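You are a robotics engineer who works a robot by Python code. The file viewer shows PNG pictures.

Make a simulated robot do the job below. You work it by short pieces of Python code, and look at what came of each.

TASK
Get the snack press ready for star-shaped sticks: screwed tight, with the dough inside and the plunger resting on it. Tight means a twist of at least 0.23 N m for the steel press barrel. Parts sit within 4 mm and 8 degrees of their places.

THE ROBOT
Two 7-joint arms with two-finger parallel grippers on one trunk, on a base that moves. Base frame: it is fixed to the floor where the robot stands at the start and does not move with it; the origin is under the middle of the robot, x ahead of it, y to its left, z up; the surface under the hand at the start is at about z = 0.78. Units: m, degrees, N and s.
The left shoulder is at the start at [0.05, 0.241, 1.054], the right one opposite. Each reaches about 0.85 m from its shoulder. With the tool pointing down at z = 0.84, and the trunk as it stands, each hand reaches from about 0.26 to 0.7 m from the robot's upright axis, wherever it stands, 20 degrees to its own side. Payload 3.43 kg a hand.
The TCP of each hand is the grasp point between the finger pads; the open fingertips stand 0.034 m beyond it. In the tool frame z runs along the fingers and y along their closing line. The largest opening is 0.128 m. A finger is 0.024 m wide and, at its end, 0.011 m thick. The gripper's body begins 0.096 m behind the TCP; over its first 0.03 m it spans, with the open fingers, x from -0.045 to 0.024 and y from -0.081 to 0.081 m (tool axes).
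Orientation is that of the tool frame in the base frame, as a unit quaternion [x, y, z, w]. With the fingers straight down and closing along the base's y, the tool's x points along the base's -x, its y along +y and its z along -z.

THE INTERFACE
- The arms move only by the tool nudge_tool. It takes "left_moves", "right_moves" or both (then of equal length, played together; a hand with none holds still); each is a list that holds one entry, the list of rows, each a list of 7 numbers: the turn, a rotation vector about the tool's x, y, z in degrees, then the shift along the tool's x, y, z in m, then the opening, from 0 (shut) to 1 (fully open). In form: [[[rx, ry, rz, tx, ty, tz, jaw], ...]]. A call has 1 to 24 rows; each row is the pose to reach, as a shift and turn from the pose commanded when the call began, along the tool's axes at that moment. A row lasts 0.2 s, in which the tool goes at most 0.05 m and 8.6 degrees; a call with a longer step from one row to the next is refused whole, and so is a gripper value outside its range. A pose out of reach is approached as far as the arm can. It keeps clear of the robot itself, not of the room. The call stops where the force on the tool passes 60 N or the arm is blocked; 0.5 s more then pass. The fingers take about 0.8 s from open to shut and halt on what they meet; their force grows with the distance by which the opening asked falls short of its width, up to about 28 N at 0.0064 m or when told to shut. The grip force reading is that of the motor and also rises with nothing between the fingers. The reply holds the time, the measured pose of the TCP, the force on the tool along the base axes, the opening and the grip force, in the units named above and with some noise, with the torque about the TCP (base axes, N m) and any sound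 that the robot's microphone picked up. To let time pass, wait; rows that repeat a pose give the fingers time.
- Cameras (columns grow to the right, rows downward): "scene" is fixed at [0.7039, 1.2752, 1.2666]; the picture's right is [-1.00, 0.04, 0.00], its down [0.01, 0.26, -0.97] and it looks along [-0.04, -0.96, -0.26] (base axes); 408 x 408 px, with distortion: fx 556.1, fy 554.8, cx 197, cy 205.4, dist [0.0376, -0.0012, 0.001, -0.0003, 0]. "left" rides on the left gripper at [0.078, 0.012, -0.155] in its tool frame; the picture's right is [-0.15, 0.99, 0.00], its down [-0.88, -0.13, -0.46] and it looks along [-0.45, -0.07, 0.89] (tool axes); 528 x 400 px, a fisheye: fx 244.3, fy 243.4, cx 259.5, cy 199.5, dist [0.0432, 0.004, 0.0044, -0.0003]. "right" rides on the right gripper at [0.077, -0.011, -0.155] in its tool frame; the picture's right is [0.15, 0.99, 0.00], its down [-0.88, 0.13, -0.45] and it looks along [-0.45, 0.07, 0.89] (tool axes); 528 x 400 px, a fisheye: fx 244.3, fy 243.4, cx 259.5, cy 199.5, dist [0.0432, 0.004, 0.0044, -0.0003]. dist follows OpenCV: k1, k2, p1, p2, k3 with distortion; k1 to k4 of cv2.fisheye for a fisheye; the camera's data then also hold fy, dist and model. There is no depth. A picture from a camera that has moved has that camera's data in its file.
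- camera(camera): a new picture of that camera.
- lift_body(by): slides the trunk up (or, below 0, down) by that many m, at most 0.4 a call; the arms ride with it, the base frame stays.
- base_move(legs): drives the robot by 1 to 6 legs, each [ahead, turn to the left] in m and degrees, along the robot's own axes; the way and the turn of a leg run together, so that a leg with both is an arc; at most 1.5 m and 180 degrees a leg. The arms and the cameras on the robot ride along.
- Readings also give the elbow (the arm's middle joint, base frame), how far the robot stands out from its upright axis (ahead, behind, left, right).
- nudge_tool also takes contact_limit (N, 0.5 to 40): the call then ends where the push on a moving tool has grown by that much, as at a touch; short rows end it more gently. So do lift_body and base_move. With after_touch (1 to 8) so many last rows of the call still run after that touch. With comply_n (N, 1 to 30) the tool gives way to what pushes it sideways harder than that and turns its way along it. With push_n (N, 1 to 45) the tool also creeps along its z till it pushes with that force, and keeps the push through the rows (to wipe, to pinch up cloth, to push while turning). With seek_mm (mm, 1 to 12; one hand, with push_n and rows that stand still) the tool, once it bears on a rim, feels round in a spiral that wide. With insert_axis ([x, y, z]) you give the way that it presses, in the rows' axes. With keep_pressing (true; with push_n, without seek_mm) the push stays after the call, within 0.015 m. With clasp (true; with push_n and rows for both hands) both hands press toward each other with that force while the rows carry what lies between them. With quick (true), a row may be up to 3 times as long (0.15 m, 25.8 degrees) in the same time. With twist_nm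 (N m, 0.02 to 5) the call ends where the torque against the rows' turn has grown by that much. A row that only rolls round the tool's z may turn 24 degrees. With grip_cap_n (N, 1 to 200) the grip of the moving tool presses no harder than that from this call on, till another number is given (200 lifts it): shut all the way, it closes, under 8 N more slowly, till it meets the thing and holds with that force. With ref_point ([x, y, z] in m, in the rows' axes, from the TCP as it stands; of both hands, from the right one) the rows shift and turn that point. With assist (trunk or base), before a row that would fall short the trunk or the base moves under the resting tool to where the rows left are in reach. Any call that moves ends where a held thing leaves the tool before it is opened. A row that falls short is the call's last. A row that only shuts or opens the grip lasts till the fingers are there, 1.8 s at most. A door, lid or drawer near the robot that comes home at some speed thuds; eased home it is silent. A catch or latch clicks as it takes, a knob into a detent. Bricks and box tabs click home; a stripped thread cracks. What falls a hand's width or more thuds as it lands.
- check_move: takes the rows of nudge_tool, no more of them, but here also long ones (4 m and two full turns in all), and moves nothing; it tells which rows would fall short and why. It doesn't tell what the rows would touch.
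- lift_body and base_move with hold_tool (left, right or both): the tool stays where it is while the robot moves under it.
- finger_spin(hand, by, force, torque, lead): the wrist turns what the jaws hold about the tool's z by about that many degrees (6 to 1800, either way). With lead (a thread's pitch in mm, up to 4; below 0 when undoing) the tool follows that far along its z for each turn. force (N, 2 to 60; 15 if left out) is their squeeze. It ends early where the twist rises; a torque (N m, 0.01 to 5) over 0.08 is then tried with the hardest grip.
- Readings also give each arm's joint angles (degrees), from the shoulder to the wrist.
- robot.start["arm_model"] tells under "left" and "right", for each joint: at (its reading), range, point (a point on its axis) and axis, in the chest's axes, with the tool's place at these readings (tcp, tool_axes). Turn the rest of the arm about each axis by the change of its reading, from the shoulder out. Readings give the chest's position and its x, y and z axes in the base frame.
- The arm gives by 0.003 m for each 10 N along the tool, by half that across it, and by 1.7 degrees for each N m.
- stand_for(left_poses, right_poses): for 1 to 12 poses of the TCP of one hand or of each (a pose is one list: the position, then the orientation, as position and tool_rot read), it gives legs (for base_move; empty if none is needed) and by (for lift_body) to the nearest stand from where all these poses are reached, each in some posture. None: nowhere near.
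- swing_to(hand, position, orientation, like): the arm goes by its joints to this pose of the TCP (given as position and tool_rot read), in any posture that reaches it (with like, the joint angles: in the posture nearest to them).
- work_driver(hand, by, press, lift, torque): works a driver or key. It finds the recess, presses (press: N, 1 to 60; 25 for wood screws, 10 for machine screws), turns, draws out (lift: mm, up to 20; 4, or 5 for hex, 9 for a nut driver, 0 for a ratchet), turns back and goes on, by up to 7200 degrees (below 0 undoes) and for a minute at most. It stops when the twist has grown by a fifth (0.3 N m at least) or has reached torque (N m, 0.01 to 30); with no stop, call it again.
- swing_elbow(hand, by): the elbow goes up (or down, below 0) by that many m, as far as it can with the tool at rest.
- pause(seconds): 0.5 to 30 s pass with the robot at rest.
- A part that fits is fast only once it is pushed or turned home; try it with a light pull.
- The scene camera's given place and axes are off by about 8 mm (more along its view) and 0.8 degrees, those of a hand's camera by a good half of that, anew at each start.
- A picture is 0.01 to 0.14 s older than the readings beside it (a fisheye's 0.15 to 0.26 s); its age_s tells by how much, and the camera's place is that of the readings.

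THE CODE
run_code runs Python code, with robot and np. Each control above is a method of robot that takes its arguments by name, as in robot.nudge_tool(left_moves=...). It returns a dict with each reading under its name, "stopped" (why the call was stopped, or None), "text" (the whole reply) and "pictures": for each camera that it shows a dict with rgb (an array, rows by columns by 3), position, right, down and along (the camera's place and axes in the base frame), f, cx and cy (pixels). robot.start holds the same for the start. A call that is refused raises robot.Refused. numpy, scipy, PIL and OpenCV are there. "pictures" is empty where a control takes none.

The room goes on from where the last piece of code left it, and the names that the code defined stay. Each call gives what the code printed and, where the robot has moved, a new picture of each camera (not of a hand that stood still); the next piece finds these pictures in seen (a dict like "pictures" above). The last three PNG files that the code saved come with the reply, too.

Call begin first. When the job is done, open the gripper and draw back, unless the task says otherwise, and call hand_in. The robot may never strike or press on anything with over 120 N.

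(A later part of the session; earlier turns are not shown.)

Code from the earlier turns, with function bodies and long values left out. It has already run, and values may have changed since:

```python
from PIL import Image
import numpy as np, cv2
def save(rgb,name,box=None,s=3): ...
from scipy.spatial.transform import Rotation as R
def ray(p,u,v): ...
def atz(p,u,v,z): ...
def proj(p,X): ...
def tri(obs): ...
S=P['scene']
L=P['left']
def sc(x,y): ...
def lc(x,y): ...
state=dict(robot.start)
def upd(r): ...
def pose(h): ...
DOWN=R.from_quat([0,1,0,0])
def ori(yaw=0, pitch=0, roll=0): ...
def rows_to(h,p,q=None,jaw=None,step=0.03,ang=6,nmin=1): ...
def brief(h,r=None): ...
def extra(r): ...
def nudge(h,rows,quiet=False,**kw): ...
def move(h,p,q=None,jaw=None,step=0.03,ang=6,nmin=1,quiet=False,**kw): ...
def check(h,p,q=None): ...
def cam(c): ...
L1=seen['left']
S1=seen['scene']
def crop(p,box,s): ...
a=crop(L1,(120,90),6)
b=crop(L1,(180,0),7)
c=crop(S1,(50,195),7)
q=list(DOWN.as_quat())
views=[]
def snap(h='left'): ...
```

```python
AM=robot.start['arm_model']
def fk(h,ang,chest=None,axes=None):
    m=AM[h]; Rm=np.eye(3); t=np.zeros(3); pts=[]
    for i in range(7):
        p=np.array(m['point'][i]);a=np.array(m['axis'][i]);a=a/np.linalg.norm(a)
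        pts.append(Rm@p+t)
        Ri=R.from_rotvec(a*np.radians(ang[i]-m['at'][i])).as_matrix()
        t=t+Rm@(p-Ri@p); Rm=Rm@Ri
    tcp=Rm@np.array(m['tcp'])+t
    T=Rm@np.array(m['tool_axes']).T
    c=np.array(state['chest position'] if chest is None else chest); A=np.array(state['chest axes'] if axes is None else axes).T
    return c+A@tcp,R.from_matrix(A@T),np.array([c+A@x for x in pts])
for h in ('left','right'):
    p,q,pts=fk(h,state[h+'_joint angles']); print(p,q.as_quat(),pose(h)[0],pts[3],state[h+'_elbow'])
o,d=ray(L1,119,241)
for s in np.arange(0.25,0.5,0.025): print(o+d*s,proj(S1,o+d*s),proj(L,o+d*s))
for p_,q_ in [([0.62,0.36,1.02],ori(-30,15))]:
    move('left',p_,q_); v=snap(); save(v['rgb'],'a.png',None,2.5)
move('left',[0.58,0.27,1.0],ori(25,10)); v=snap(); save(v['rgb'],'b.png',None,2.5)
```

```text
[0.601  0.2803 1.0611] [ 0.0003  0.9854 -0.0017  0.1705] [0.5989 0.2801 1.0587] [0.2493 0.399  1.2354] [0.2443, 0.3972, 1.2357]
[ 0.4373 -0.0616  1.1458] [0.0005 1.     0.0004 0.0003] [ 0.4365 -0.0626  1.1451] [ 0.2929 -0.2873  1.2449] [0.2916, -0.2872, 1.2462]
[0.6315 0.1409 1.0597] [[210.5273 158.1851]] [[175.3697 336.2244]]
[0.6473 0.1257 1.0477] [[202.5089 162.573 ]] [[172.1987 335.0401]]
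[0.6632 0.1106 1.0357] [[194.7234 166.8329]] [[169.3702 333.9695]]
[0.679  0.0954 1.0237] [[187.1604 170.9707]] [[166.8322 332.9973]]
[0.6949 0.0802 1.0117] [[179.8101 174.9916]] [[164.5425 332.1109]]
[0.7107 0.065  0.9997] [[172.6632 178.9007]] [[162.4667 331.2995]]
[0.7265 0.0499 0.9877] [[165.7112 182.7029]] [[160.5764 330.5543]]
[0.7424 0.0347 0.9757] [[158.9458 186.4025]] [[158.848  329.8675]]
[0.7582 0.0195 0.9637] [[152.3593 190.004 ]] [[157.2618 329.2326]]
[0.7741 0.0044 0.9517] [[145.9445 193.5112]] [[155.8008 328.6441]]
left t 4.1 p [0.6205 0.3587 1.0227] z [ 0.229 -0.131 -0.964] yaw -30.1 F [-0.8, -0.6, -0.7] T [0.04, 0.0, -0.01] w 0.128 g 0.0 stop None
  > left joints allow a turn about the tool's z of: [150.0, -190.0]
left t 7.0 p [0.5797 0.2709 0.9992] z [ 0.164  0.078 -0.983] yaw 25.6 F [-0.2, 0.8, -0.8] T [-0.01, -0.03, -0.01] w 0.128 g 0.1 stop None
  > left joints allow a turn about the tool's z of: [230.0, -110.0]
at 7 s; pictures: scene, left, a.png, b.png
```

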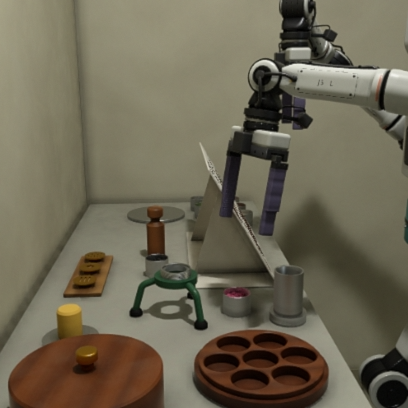

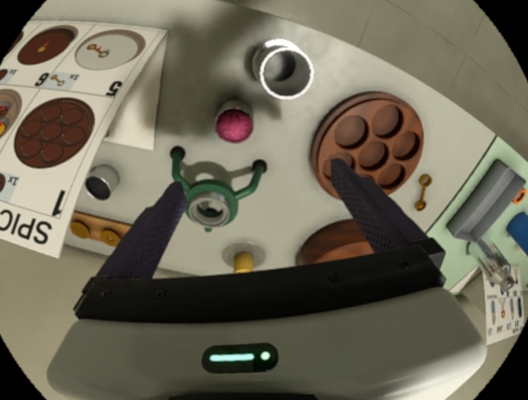

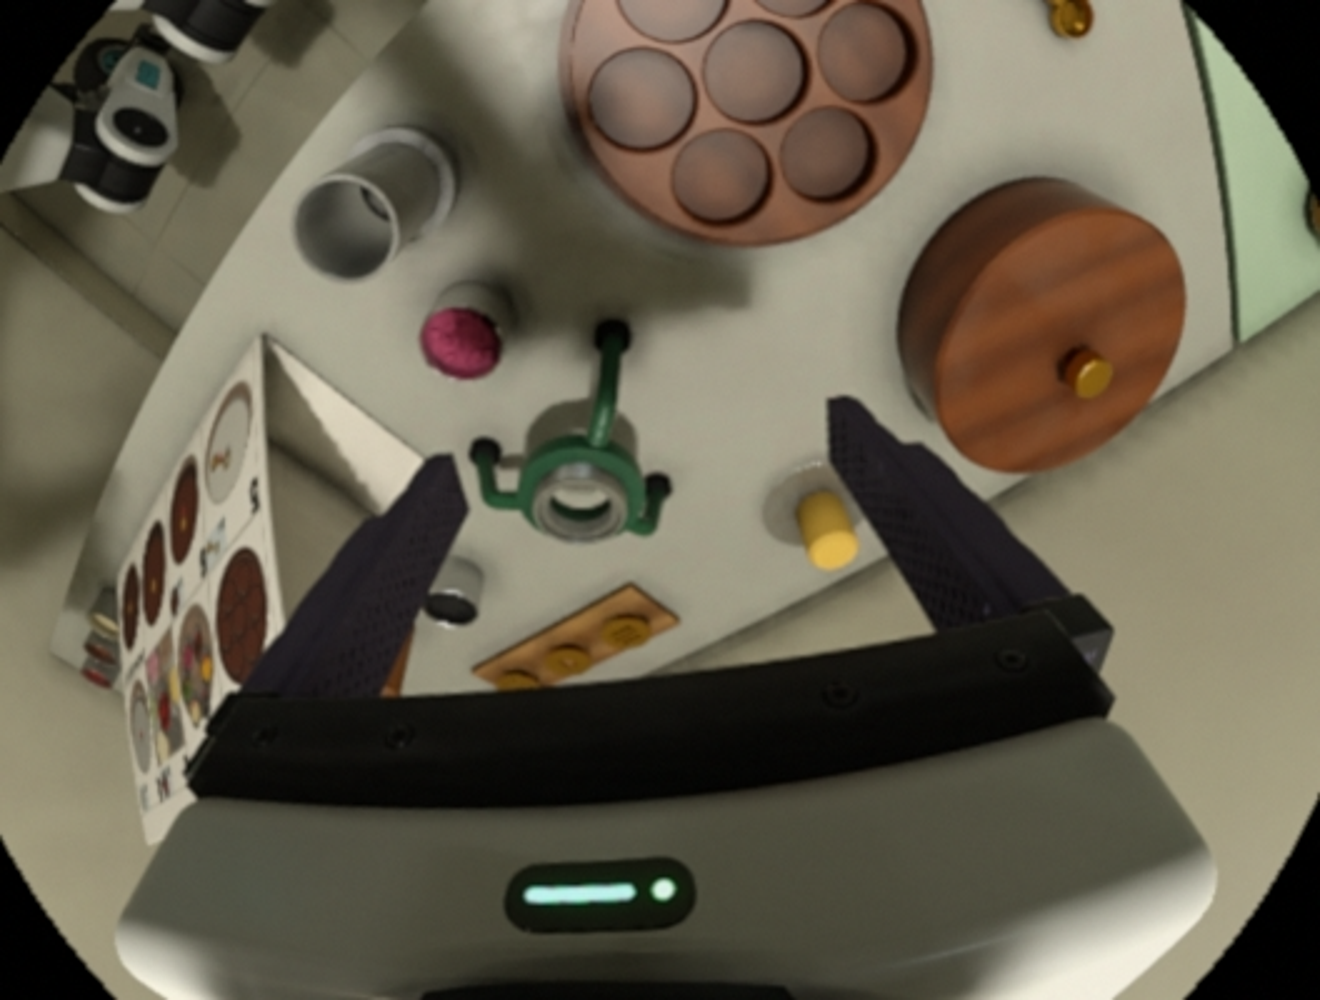

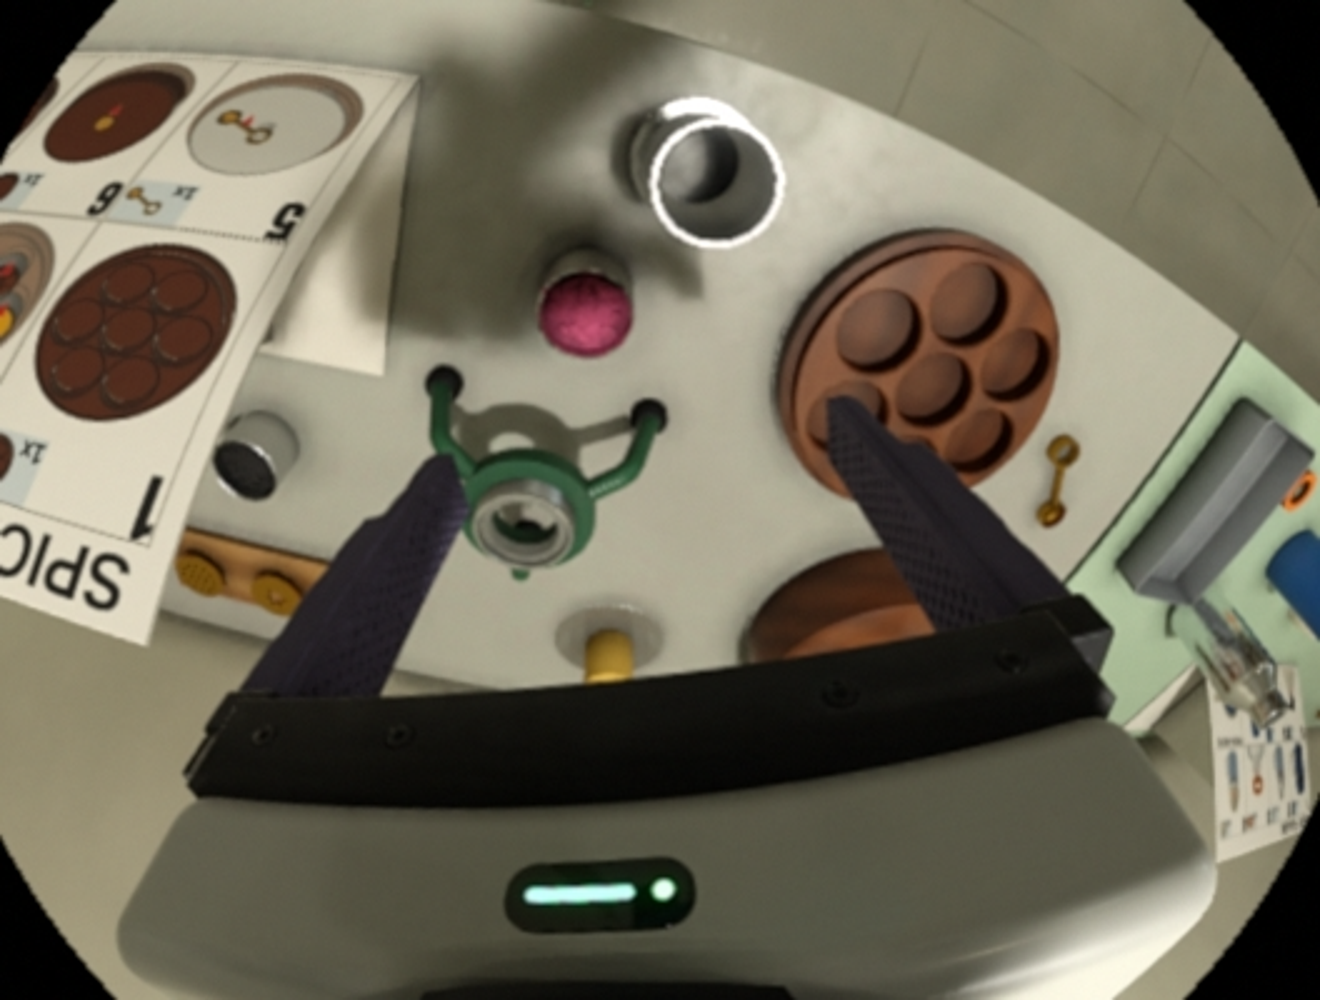

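```python
from scipy.optimize import least_squares
V1,V2=views[1],views[2]
for p in (L,L1): p['hand']='left'
S['hand']='scene';S1['hand']='scene'
v1=crop(V1,(0,0),2.5);v2=crop(V2,(0,0),2.5)
OBS={
'foot1':[lc(584,475),a(908,142),v1(612,336),v2(648,416),c(1056,905)],
'foot2':[lc(365,513),a(470,245),v1(486,453),v2(444,384)],
'barrel':[lc(498,306),b(421,192),v1(346,226),v2(716,181),sc(1012,491)],
'neck':[a(716,468),v1(579,503),v2(521,523),c(880,512)],
'dough':[a(1072,758),v1(832,549),c(135,797)],
'bc1':[a(585,675),v1(632,584),c(358,695)],
'bc2':[a(632,795),v1(679,620),c(97,695)],
'cardb':[(L1,139,41),v1(265,335),v2(419,74)],
'cardbase':[a(345,287),v2(384,375),lc(301,527)],
'cardtop':[(L1,119,241),v2(147,645)],
'knob':[v1(1091,377),(L1,403,193),sc(304,772)],
'pink':[lc(463,421),b(343,621),v1(461,343),v2(586,314)],
'd1':[a(515,778),v1(626,633),c(243,595)],
'd2':[v1(567,661),v2(276,593),c(281,505)],
'd3':[v2(201,573),c(316,423)],
'black':[a(166,578),v2(246,471),c(748,438)],
}
CAL={'left':np.zeros(6),'right':np.zeros(6),'scene':np.zeros(6)}
def cor(p,x=None):
    if x is None: x=CAL[p['hand']]
    M=np.array([p['right'],p['down'],p['along']]).T
    M2=M@R.from_rotvec(x[:3]).as_matrix()
    q=dict(p); q['position']=np.array(p['position'])+M@x[3:]; q['right'],q['down'],q['along']=M2.T
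    return q
def bundle(OBS,cams=('left','scene')):
    names=list(OBS); X0=np.array([tri(OBS[n])[0] for n in names]); nc=len(cams)
    def res(x):
        C={k:x[6*i:6*i+6] for i,k in enumerate(cams)}; X=x[6*nc:].reshape(-1,3); out=[]
        for n,Xi in zip(names,X):
            for p,u,v in OBS[n]: out+=list((proj(cor(p,C[p['hand']]),Xi)[0]-[u,v])/0.6)
        for k in cams:
            s=1 if k=='scene' else 0.6
            out+=list(C[k][:3]/np.radians(0.8*s))+list(C[k][3:]/(0.008*s))
        return np.array(out)
    s=least_squares(res,np.r_[np.zeros(6*nc),X0.ravel()],loss='soft_l1',x_scale=0.01)
    for i,k in enumerate(cams): CAL[k]=s.x[6*i:6*i+6]; print(k,np.degrees(CAL[k][:3]),CAL[k][3:])
    X=s.x[6*nc:].reshape(-1,3); out={}
    for n,Xi in zip(names,X):
        out[n]=Xi; print(n,Xi,[list(np.round(proj(cor(p),Xi)[0]-[u,v],1)) for p,u,v in OBS[n]] if 0 else np.array([proj(cor(p),Xi)[0]-[u,v] for p,u,v in OBS[n]]).round(1).ravel())
    return out
PT=bundle(OBS)
```

```text
left [0.3015 0.0865 0.4564] [ 0.0063  0.0086 -0.0179]
scene [ 1.0577 -0.2378  0.1519] [-0.0034 -0.0014  0.0002]
foot1 [0.668  0.3113 0.7947] [ 0.1 -0.2 -0.2 -0.3  0.2  0.6  0.2 -0.  -0.  -0. ]
foot2 [0.6789 0.1718 0.7945] [-0.3  0.4 -0.1  0.2  0.1 -0.1  0.4 -0.3]
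barrel [0.4993 0.2873 0.891 ] [-0.2 -1.6 -0.1 -0.7  0.2  0.6  0.1  0.6 -0.  -0.1]
neck [0.7137 0.2439 0.8804] [-0.9 -0.8  0.1  1.7  0.4  1.   0.4  1. ]
dough [0.9047 0.3438 0.8461] [-0.  -0.3  0.1  0.3  0.   0. ]
bc1 [0.8755 0.1577 0.7944] [ 0.1 -0.3 -0.  -0.  -0.2 -0.3]
bc2 [0.9538 0.1569 0.795 ] [-0.1 -0.2  0.3  0.4  0.1  0.1]
cardb [0.491  0.1242 0.7921] [ 0.2 -0.9 -0.3 -0.2 -0.5  2. ]
cardbase [0.682  0.1292 0.7969] [ 0.2 -0.5 -0.1  0.3 -0.3  0.1]
cardtop [0.6417 0.1308 1.0622] [ 0.5 -0.7 -0.5  0.3]
knob [0.8364 0.5694 0.8855] [-0.7 -0.6  0.4  1.1 -0.1 -0.1]
pink [0.5935 0.2519 0.8353] [-0.3 -0.  -0.2 -0.4  0.2  0.2  0.2  0.2]
d1 [0.9155 0.1166 0.8109] [-0.1  0.1  0.1 -0.1  0.   0. ]
d2 [0.9161 0.0338 0.8101] [ 0.2  0.3  0.  -0.2  0.1 -0. ]
d3 [ 0.9157 -0.0451  0.8115] [-0.   0.1  0.   0.1]
black [0.7603 0.037  0.8331] [ 0.1  0.   0.1 -0.4 -0.3 -0.3]
at 7 s; pictures: none, as the robot has not moved
```

```python
v=views[0]
def toolpt(v,x): return v['tcp']+v['rot'].apply(x)
tips=[[0.012,-0.064,0.034],[-0.012,-0.064,0.034],[0.012,0.064,0.034],[-0.012,0.064,0.034],[0.012,-0.075,0.034],[0.012,0.075,0.034]]
print(proj(v,toolpt(v,tips)));print(proj(cor(v),toolpt(v,tips)))
print([a(*x)[1:] for x in [(365,548),(402,680),(1268,418),(1270,565),(320,550)]])
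print(v['rot'].inv().apply(v['position']-v['tcp']))
from PIL import ImageDraw
def show(p,name,box,s,pts=(),lines=(),gain=1.0,gamma=1.0):
    rgb=np.clip(255*(np.asarray(p['rgb'])/255.)**gamma*gain,0,255).astype(np.uint8)
    im=Image.fromarray(rgb).crop(box); im=im.resize((int(im.width*s),int(im.height*s)),Image.BICUBIC)
    d=ImageDraw.Draw(im)
    f=lambda uv:((uv[0]-box[0]+0.5)*s-0.5,(uv[1]-box[1]+0.5)*s-0.5)
    for uv,col in pts:
        x,y=f(uv); d.line([x-5,y,x+5,y],fill=col); d.line([x,y-5,x,y+5],fill=col)
    for l,col in lines:
        for uv in l:
            x,y=f(uv); d.ellipse([x-1,y-1,x+1,y+1],fill=col)
    im.save(name)
show(v,'a.png',(150,145,370,225),6,[(u,'red') for u in proj(v,toolpt(v,tips))]+[(u,'cyan') for u in proj(cor(v),toolpt(v,tips))],gamma=0.6)
```

```text
[[184.063  176.1861]
 [191.2216 200.5193]
 [333.7071 155.3539]
 [334.3632 181.501 ]
 [172.5385 178.1119]
 [346.1892 153.964 ]]
[[183.0518 170.8019]
 [189.7013 193.4334]
 [320.1508 150.0618]
 [321.6052 174.4355]
 [172.478  172.7225]
 [331.8256 148.6493]]
[(180.41666666666666, 180.91666666666669), (186.58333333333331, 202.91666666666669), (330.91666666666663, 159.25), (331.25, 183.75), (172.91666666666666, 181.25)]
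[ 0.0776  0.0113 -0.1565]
at 7 s; pictures: a.png
```

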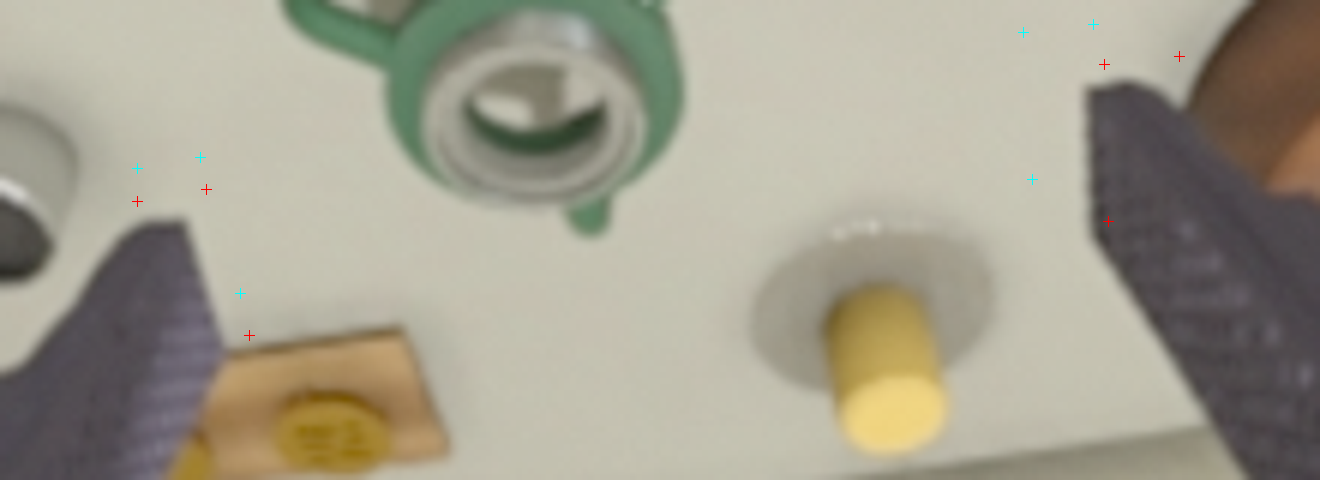

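```python
def nominal(h):
    # camera in tool frame, averaged over views
    vs=[v for v in views if v['hand']==h]
    q=dict(vs[0])
    q['position']=np.mean([v['rot'].inv().apply(v['position']-v['tcp']) for v in vs],0)
    for k in ('right','down','along'):
        x=np.mean([v['rot'].inv().apply(v[k]) for v in vs],0); q[k]=x/np.linalg.norm(x)
    return q
for v in views: print(v['rot'].inv().apply(v['position']-v['tcp']),v['rot'].inv().apply(v['along']),v['rot'].inv().apply(v['right']))
NL=nominal('left')
FIX=[(NL,[0.011,-0.064,0.034],(180.4,181.0)),(NL,[-0.011,-0.064,0.034],(186.6,203.0)),(NL,[0.011,0.064,0.034],(330.9,159.3)),(NL,[-0.011,0.064,0.034],(331.3,183.8))]
def bundle(OBS,cams=('left','scene'),fix=FIX,pv=True):
    names=list(OBS); X0=np.array([tri(OBS[n])[0] for n in names]); nc=len(cams)
    ids=[]
    for n in names:
        for p,u,v in OBS[n]:
            if p['hand']!='scene' and id(p) not in ids: ids.append(id(p))
    nv=len(ids)
    def un(x): return {k:x[6*i:6*i+6] for i,k in enumerate(cams)},x[6*nc:6*nc+6*nv].reshape(-1,6),x[6*nc+6*nv:].reshape(-1,3)
    def cp(p,C,D): return cor(p,C[p['hand']]+(D[ids.index(id(p))] if id(p) in ids else 0))
    def res(x):
        C,D,X=un(x); out=[]
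        for n,Xi in zip(names,X):
            for p,u,v in OBS[n]: out+=list((proj(cp(p,C,D),Xi)[0]-[u,v])/0.5)
        for p,Xi,uv in fix: out+=list((proj(cor(p,C[p['hand']]),Xi)[0]-uv)/0.5)
        for k in cams:
            s=1 if k=='scene' else 0.6
            out+=list(C[k][:3]/np.radians(0.8*s))+list(C[k][3:]/(0.008*s))
        out+=list((D[:,:3]/np.radians(0.15)).ravel())+list((D[:,3:]/0.0008).ravel())
        return np.array(out)
    s=least_squares(res,np.r_[np.zeros(6*nc+6*nv),X0.ravel()],x_scale=0.01)
    C,D,X=un(s.x); print('cost',s.cost,len(s.fun))
    for k in cams: CAL[k]=C[k]; print(k,np.degrees(CAL[k][:3]),CAL[k][3:])
    print(np.c_[np.degrees(D[:,:3]),D[:,3:]*1000].round(2))
    print('fix',np.array([proj(cor(p),Xi)[0]-uv for p,Xi,uv in fix]).round(1).ravel())
    out={}
    for n,Xi in zip(names,X):
        out[n]=Xi; print(n,Xi,np.array([proj(cp(p,C,D),Xi)[0]-[u,v] for p,u,v in OBS[n]]).round(1).ravel())
    return out
PT=bundle(OBS)
```

```text
[ 0.0776  0.0113 -0.1565] [-0.4549 -0.0669  0.888 ] [-0.1462  0.9893 -0.0003]
[ 0.0782  0.0114 -0.1564] [-0.4504 -0.0648  0.8905] [-0.1454  0.9894 -0.0015]
[ 0.0759  0.0125 -0.1563] [-0.4497 -0.0697  0.8904] [-0.1508  0.9885  0.0012]
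cost 43.72653133952818 150
left [-0.0353  0.4248  0.2044] [ 0.0012 -0.0027  0.0009]
scene [ 0.9051 -0.6886  0.1366] [0.0016 0.0133 0.0114]
[[-0.25 -0.05 -0.06 -0.15  0.62 -0.15]
 [ 0.2   0.    0.19 -0.07 -1.54 -0.87]
 [ 0.08  0.13 -0.01  0.92  0.11  0.36]
 [ 0.01 -0.03 -0.02 -0.52  0.49 -0.18]]
fix [-0.1 -0.   0.6  0.3 -0.4  0.2 -0.1 -0.3]
foot1 [0.6713 0.3088 0.7771] [-0.  -0.2 -0.1 -0.1  0.5  0.3  0.1 -0.4 -0.1 -0.3]
foot2 [0.6826 0.1707 0.7779] [ 0.   0.5 -0.1  0.7  0.  -0.3  0.2 -0.6]
barrel [0.5037 0.2837 0.8726] [-0.1 -0.3 -0.2 -0.5  0.2  0.3  0.2  0.2 -0.4 -0.2]
neck [0.7164 0.2423 0.8623] [-0.6 -0.6  0.2  1.3  0.5  0.5  0.7  1. ]
dough [0.9068 0.342  0.8279] [-0.  -0.1  0.1  0.2  0.1  0.1]
bc1 [0.8792 0.1568 0.7763] [ 0.  -0.  -0.1 -0.4 -0.2 -0.3]
bc2 [0.9573 0.1564 0.7769] [-0.1  0.   0.2  0.1  0.1  0.1]
cardb [0.4966 0.1226 0.7749] [-0.  -0.7 -0.7 -0.8 -0.6  1.3]
cardbase [0.6847 0.1293 0.782 ] [ 0.1 -0.1 -0.2 -0.1  0.1  0.2]
cardtop [0.6421 0.1316 1.0441] [ 0.4 -0.5 -0.4  0.3]
knob [0.8369 0.5657 0.8673] [-0.5 -0.4  0.4  0.9  0.   0.1]
pink [0.5975 0.2493 0.8178] [-0.1  0.5 -0.2 -0.1  0.2 -0.1  0.1 -0.2]
d1 [0.9193 0.1161 0.7926] [-0.1  0.5 -0.  -0.5  0.  -0. ]
d2 [0.9204 0.0349 0.7927] [ 0.4 -0.  -0.1 -0.3  0.  -0.2]
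d3 [ 0.9205 -0.043   0.7936] [ 0. -0. -0. -0.]
black [0.7648 0.0372 0.8147] [ 0.4  0.4  0.  -0.7 -0.2 -0.3]
at 7 s; pictures: none, as the robot has not moved
```

```python
def ik(h,p,q,chest=None,axes=None,n=30,seed=0,elbow_pref=None,x0=None):
    rng=np.random.default_rng(seed); lim=np.array(AM[h]['range']); sols=[]
    for i in range(n):
        a0=rng.uniform(lim[:,0],lim[:,1]) if x0 is None else np.clip(x0,lim[:,0]+.1,lim[:,1]-.1)
        def res(a):
            pp,qq,pts=fk(h,a,chest,axes)
            r=list((pp-p)*100)+list((qq*q.inv()).as_rotvec()*30)
            r+=list(0.05*((a-lim.mean(1))/(np.ptp(lim,axis=1)/2))**3)
            if elbow_pref is not None: r+=list((pts[3]-elbow_pref)*2)
            return np.array(r)
        s=least_squares(res,a0,bounds=(lim[:,0],lim[:,1]),max_nfev=60)
        pp,qq,pts=fk(h,s.x,chest,axes)
        if np.linalg.norm(pp-p)<0.002 and (qq*q.inv()).magnitude()<0.01:
            if not any(np.abs(s.x-t[0]).max()<15 for t in sols): sols.append((s.x,pts[3]))
    return sols
def chest_at(x,y,hd,z): return [x,y,z],R.from_euler('z',hd,degrees=True).as_matrix().T
import time
t0=time.time()
ch,ax=chest_at(0.22,0.03,-35,1.13)
for nm,p_,q_ in [('disc',[0.92,0.035,0.82],ori(0)),('disc-90',[0.92,0.035,0.82],ori(-90)),('neck',[0.716,0.242,0.89],ori(0)),('barrel',[0.504,0.284,0.86],ori(0)),('plunger',[0.76,-0.07,0.89],ori(-90)),('dough',[0.907,0.342,0.83],ori(0))]:
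    print(nm)
    for s,e in ik('left',np.array(p_),q_,ch,ax,n=6,elbow_pref=np.array([0.55,0.35,1.4])): print('  ',s.round(0),e.round(3))
print(time.time()-t0)
```

```text
disc
   [ 107.   36. -147.   59.  131.  -61.   40.] [0.704 0.196 1.19 ]
   [ 107.    2.  147.   59. -143.  -57.   -0.] [0.659 0.046 1.205]
disc-90
   [ 107.   36. -147.   59.  -49.   61.  130.] [0.704 0.196 1.19 ]
   [ 107.    2.  147.   59. -143.  -57.  -90.] [0.659 0.046 1.205]
neck
   [ 153.   15.  139.  124. -164.  -26.  -22.] [0.575 0.191 1.386]
   [ -66.   75.   69.  124.  -93.   95. -124.] [0.532 0.478 1.099]
barrel
plunger
   [ 126.   27. -147.   93.  -53.   56.  163.] [0.668 0.17  1.283]
   [-59. 147.  43.  93. -63.  63. 168.] [0.684 0.192 1.254]
   [  71.   41.  -64.   93. -104.  104.  172.] [0.701 0.217 1.059]
dough
   [ 123.   38.  145.   67. -164.  -50.  -25.] [0.684 0.246 1.244]
   [-49. 131. -22.  67. -14.  50. 172.] [0.668 0.304 1.245]
   [ -43.  117.   -4.   67.  -46.   57. -172.] [0.648 0.364 1.217]
6.58875298500061
at 7 s; pictures: none, as the robot has not moved
```

```python
r=upd(robot.lift_body(by=0.08)); print(r['text'])
move('left',[0.52,0.32,1.1],ori(0,0))
r=upd(robot.base_move(legs=[[0.15,0]],contact_limit=10)); print(r['text'])
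```

```text
time: 9.0
left_position: [0.5795, 0.2713, 1.0777]
left_tool_rot: [-0.219, 0.972, 0.021, 0.088]
left_wrist_force: [-0.1, 0.2, 0.0]
left_torque: [-0.01, -0.01, 0.01]
left_grip_width: 0.128
left_grip_force: 0.0
left_joint angles: [-57.3, 146.6, 66.6, 69.8, 107.8, -90.1, 57.0]
left_elbow: [0.2824, 0.3983, 1.2727]
right_position: [0.4366, -0.0614, 1.2236]
right_tool_rot: [0.002, 1.0, 0.001, 0.0]
right_wrist_force: [0.0, 0.3, 0.3]
right_torque: [0.01, 0.01, -0.03]
right_grip_width: 0.1278
right_grip_force: 0.0
right_joint angles: [127.9, 12.4, -85.7, 64.9, -59.2, 115.2, -118.9]
right_elbow: [0.2918, -0.2892, 1.3236]
trunk travel left (down, up): [-0.305, 0.096]
robot x, y, heading: [0.0037, -0.0045, 0.3]
stands out: [0.628, 0.28, 0.468, 0.353]
chest position: [-0.0004, -0.0006, 1.1331]
chest axes: [[1.0, 0.0, -0.0002], [0.0, 1.0, -0.0001], [0.0002, 0.0001, 1.0]]
left t 10.5 p [0.5192 0.3183 1.1014] z [ 0.  0. -1.] yaw -0.5 F [0.2, -0.2, 0.2] T [0.0, -0.01, -0.01] w 0.128 g 0.0 stop None
  > left joints allow a turn about the tool's z of: [200.0, -150.0]
time: 14.1
left_position: [0.6718, 0.3184, 1.1027]
left_tool_rot: [0.003, 1.0, -0.001, 0.0]
left_wrist_force: [1.0, -0.1, 0.5]
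left_torque: [0.01, 0.01, 0.0]
left_grip_width: 0.128
left_grip_force: 0.1
left_joint angles: [-53.2, 138.4, 66.7, 71.4, 114.6, -100.9, 26.2]
left_elbow: [0.4034, 0.4336, 1.2756]
right_position: [0.5875, -0.0632, 1.2252]
right_tool_rot: [0.001, 1.0, 0.001, 0.0]
right_wrist_force: [0.3, 0.9, 0.1]
right_torque: [0.01, 0.0, 0.03]
right_grip_width: 0.1278
right_grip_force: 0.1
right_joint angles: [127.9, 12.3, -85.7, 64.9, -59.3, 115.2, -118.9]
right_elbow: [0.4425, -0.2875, 1.3242]
trunk travel left (down, up): [-0.305, 0.096]
robot x, y, heading: [0.1498, -0.0015, 0.1]
stands out: [0.566, 0.28, 0.502, 0.353]
chest position: [0.1513, 0.0008, 1.1335]
chest axes: [[1.0, 0.0, 0.0001], [0.0, 1.0, 0.0], [-0.0001, 0.0, 1.0]]
at 14 s; pictures: scene, right, left
```

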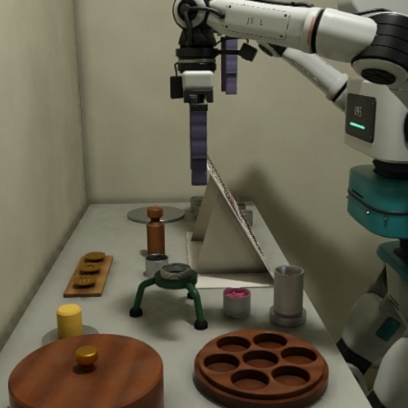

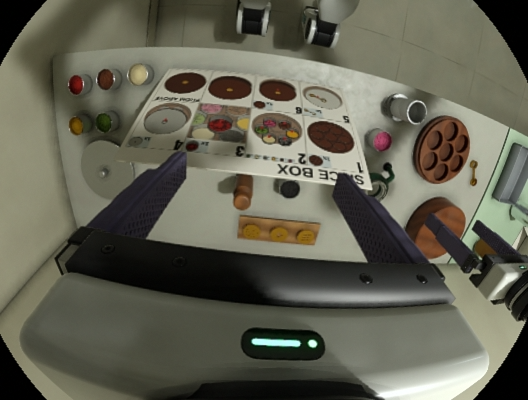

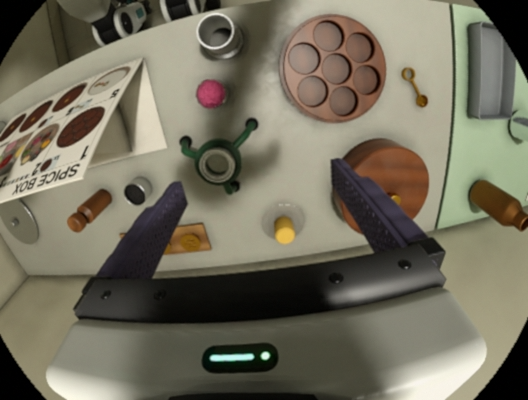

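```python
S2=seen['scene'];S2['hand']='scene'
V3=snap('left');R0=snap('right')
def aty(p,u,v,y):
    o,d=ray(p,u,v); return o+d*(y-o[1])/d[1]
for uv in [(347,195),(347,215),(345,100),(378,250),(365,300),(338,345)]:
    print(uv,aty(cor(S2),*uv,0.0),aty(cor(S2),*uv,0.12))
print(atz(cor(R0),250,55,0.77),atz(cor(R0),350,66,0.77),atz(cor(V3),180,20,0.77))
show(R0,'a.png',(220,165,340,255),10)
show(V3,'b.png',(40,100,320,270),4.5)
show(S2,'c.png',(250,60,408,408),3,gamma=0.7)
```

```text
(347, 195) [0.3146 0.     0.9491] [0.3512 0.12   0.9777]
(347, 215) [0.3116 0.     0.9002] [0.3485 0.12   0.9333]
(345, 100) [0.333  0.     1.1698] [0.3679 0.12   1.1774]
(378, 250) [0.2312 0.     0.8114] [0.2758 0.12   0.853 ]
(365, 300) [0.2541 0.     0.6814] [0.2965 0.12   0.7353]
(338, 345) [0.3145 0.     0.56  ] [0.3511 0.12   0.6254]
[ 0.4473 -0.1045  0.77  ] [0.426  0.1379 0.77  ] [0.4395 0.2091 0.77  ]
at 15 s; pictures: scene, a.png, b.png, c.png
```

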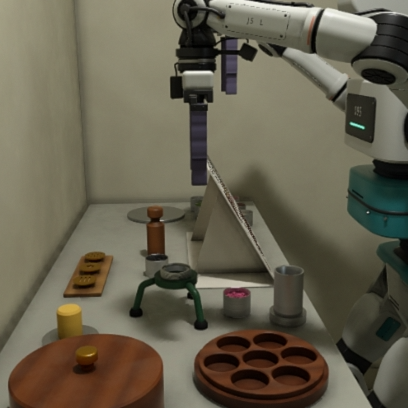

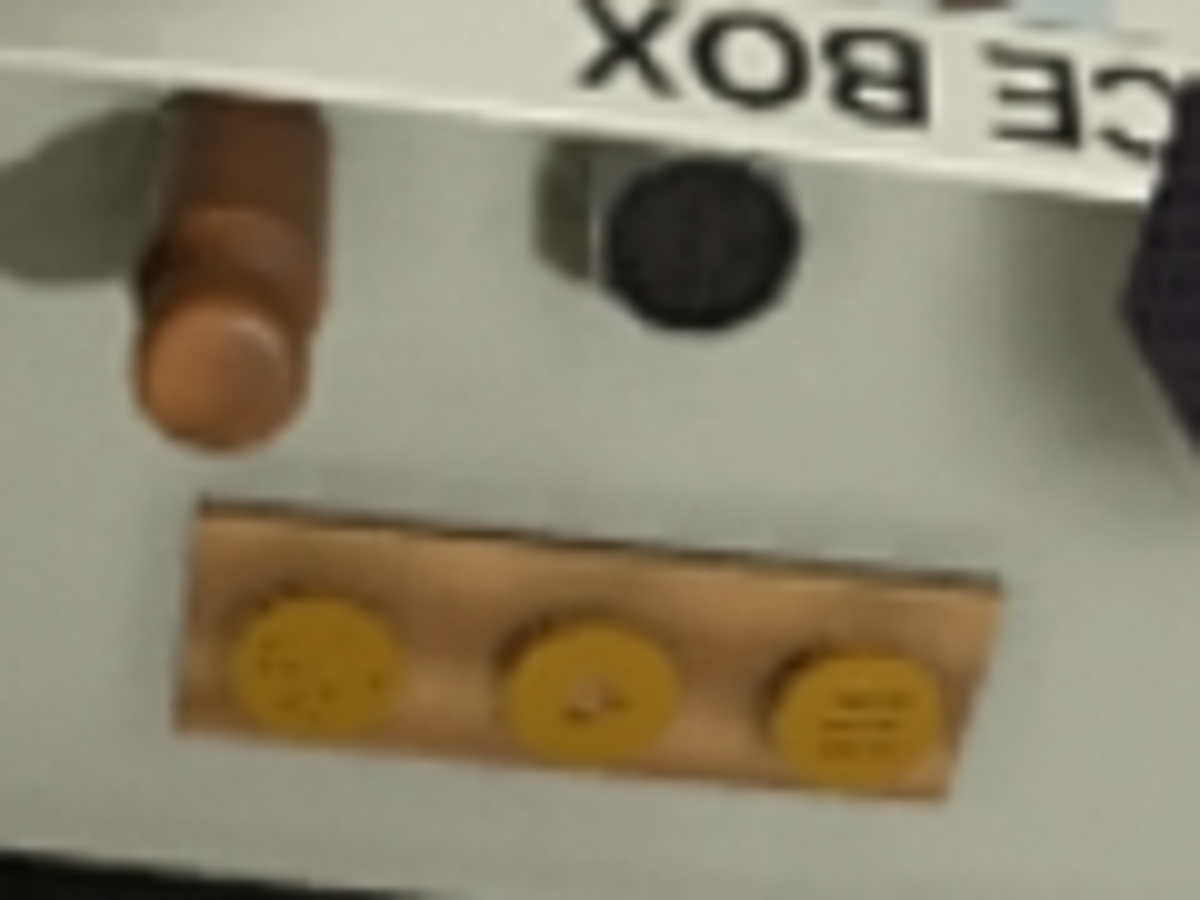

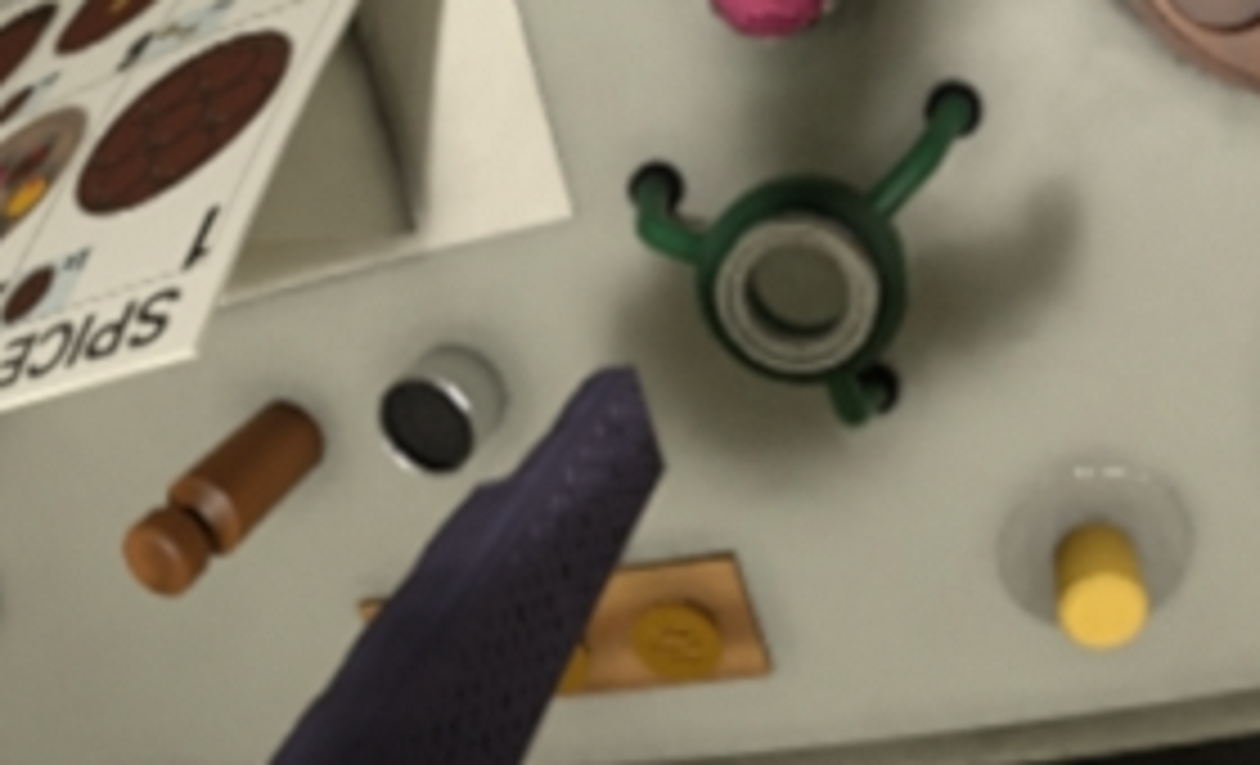

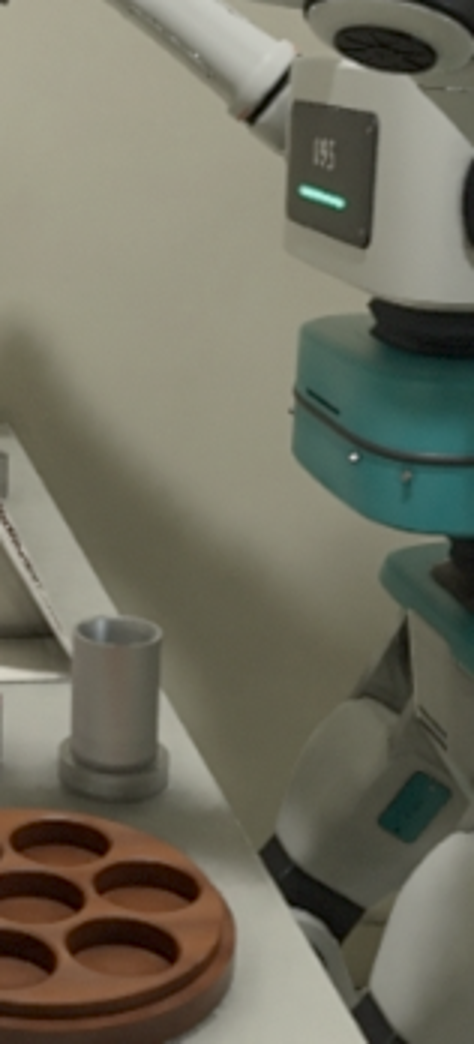

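```python
for uv in [(240,260),(300,256),(130,272),(60,273)]: print(uv,atz(cor(V3),*uv,0.77))
for uv in [(87,204),(50,258),(10,335)]: print(uv,atz(cor(S2),*uv,0.77))
show(V3,'a.png',(0,180,400,300),3.3)
show(S2,'b.png',(0,150,130,408),4)
v3=crop(V3,(40,100),4.5)
print('plunger top',tri([(cor(V3),)+v3(160,555)[1:],(cor(S1),)+c(735,92)[1:]]))
```

```text
(240, 260) [1.0061 0.2215 0.77  ]
(300, 256) [1.0184 0.378  0.77  ]
(130, 272) [ 1.0196 -0.1216  0.77  ]
(60, 273) [ 1.0177 -0.443   0.77  ]
(87, 204) [ 1.0411 -0.6608  0.77  ]
(50, 258) [ 1.0426 -0.093   0.77  ]
(10, 335) [1.0201 0.3245 0.77  ]
plunger top (array([ 0.7692, -0.0777,  0.902 ]), [array([0. , 1.5]), array([1.1, 0.7])])
at 15 s; pictures: a.png, b.png
```

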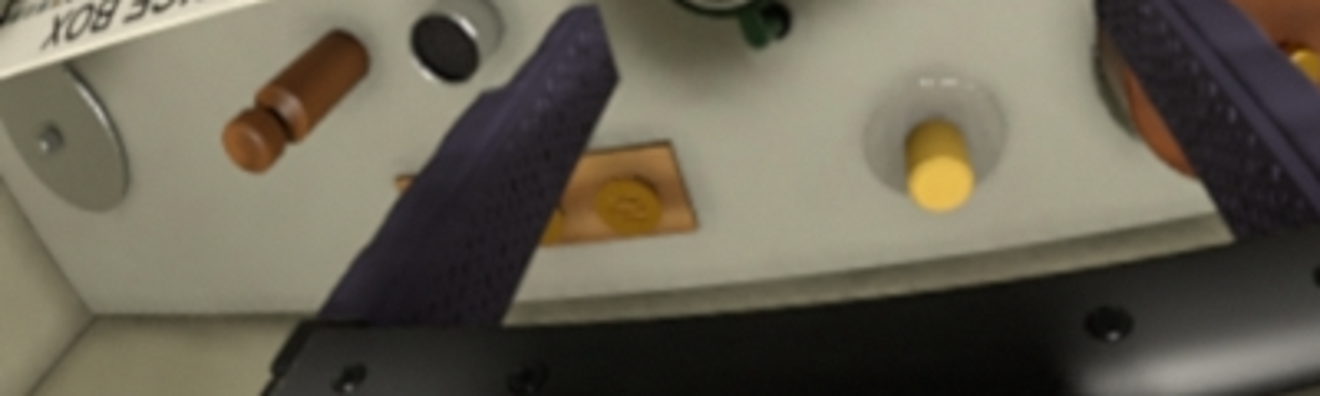

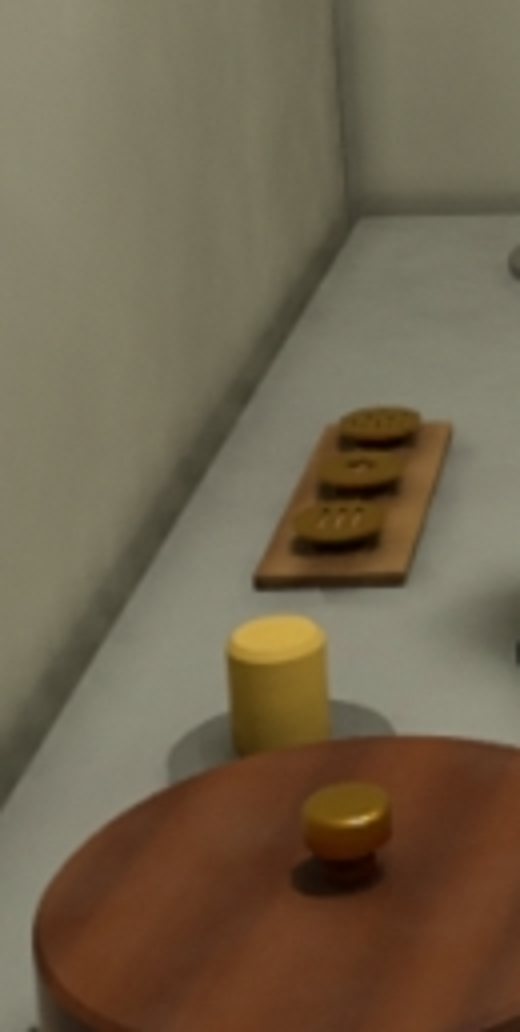

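```python
move('left',[0.64,0.35,1.14],ori(10,0))
r=upd(robot.base_move(legs=[[0,-20],[0.125,0]],contact_limit=8)); print(r['text'])
```

```text
left t 16.1 p [0.6398 0.3492 1.1411] z [ 0.004  0.    -1.   ] yaw 10.0 F [0.6, 0.5, -0.5] T [-0.01, 0.01, -0.01] w 0.128 g 0.1 stop None
  > left joints allow a turn about the tool's z of: [210.0, -150.0]
time: 22.2
left_position: [0.845, 0.1203, 1.141]
left_tool_rot: [0.087, 0.996, 0.0, 0.001]
left_wrist_force: [-0.7, -0.5, 0.6]
left_torque: [0.0, -0.05, -0.04]
left_grip_width: 0.128
left_grip_force: 0.1
left_joint angles: [-44.5, 134.6, 62.1, 73.7, 117.4, -104.7, 34.0]
left_elbow: [0.6282, 0.3062, 1.2918]
right_position: [0.6557, -0.2479, 1.2249]
right_tool_rot: [0.173, 0.985, 0.001, 0.001]
right_wrist_force: [-0.9, 0.3, -0.3]
right_torque: [-0.03, -0.01, -0.02]
right_grip_width: 0.1278
right_grip_force: 0.0
right_joint angles: [127.9, 12.3, -85.7, 64.8, -59.2, 115.2, -119.0]
right_elbow: [0.4421, -0.4125, 1.3249]
trunk travel left (down, up): [-0.305, 0.096]
robot x, y, heading: [0.2648, -0.0418, -19.8]
stands out: [0.535, 0.28, 0.518, 0.352]
chest position: [0.2672, -0.0425, 1.1346]
chest axes: [[0.9402, -0.3406, 0.0003], [0.3406, 0.9402, 0.0], [-0.0003, 0.0001, 1.0]]
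at 22 s; pictures: scene, right, left
```

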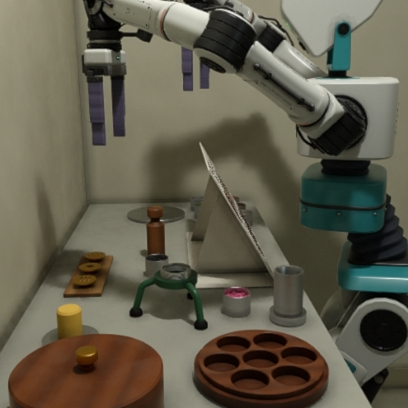

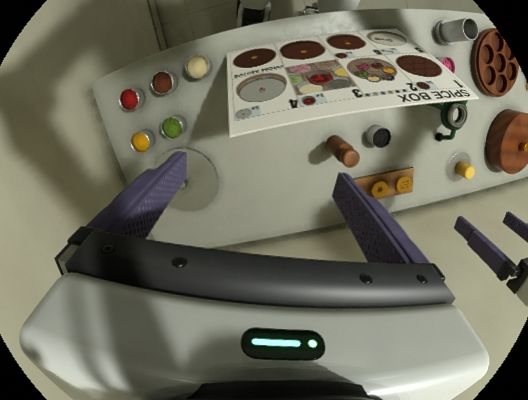

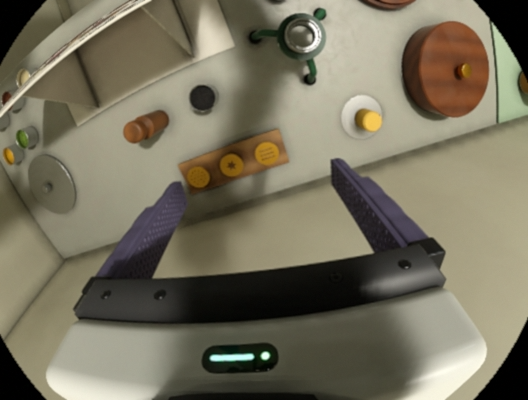

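```python
def snap(h='left',n=4,wait=0.5):
    if wait: upd(robot.pause(seconds=wait))
    ps=[robot.camera(camera=h)['pictures'][h] for i in range(n)]
    p=dict(ps[-1]); p['rgb']=np.mean([x['rgb'].astype(float) for x in ps],0).round().astype(np.uint8)
    p['position']=np.mean([x['position'] for x in ps],0)
    M=R.from_matrix([np.array([x['right'],x['down'],x['along']]).T for x in ps]).mean().as_matrix()
    p['right'],p['down'],p['along']=M.T
    p['hand']=h; p['spread']=np.std([x['position'] for x in ps],0)
    if h!='scene':
        p['tcp'],p['rot']=pose(h); views.append(p)
    return p
def cardclear(h='left'):
    _,_,pts=fk(h,state[h+'_joint angles'])
    edge=np.array([[0.642,y,1.044] for y in np.linspace(-0.32,0.132,30)]+[[0.642+(0.497-0.642)*s,0.13,1.044-0.27*s] for s in np.linspace(0,1,15)])
    def seg(a,b):
        P_=a+(b-a)*np.linspace(0,1,30)[:,None]; return np.linalg.norm(P_[:,None]-edge[None],axis=2).min()
    print('card: upper',round(seg(pts[1],pts[3]),3),'fore',round(seg(pts[3],pts[5]),3),'hand',round(seg(pts[5],pose(h)[0]),3),'elbow',state[h+'_elbow'],'j',state[h+'_joint angles'],'chest z',state['chest position'][2])
V4=snap(); print(V4['spread'])
check('left',[0.92,0.035,0.82],ori(0))
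move('left',[0.89,0.07,1.02],ori(0)); cardclear(); V5=snap()
show(V4,'a.png',(110,0,400,200),4.5)
show(V5,'b.png',(60,0,460,250),3.3)
```

```text
[0. 0. 0.]
left hand would fall short: row 5, 6 (row 5: joint 1, 2 at its end (1 is at the shoulder); short by 0.011 m and 0.0 degrees; another posture of the arm reaches the last pose; with assist the robot looks for a place from which the rows are in reach)
left t 24.3 p [0.8913 0.0691 1.0205] z [-0.002  0.004 -1.   ] yaw -0.1 F [0.9, -0.5, 0.4] T [0.02, -0.03, -0.03] w 0.128 g 0.1 stop None
  > left joints allow a turn about the tool's z of: [220.0, -130.0]
card: upper 0.207 fore 0.243 hand 0.249 elbow [0.6651, 0.2644, 1.2563] j [-58.0, 140.5, 57.4, 71.4, 116.3, -88.2, 44.2] chest z 1.1346
at 25 s; pictures: scene, left, a.png, b.png
```

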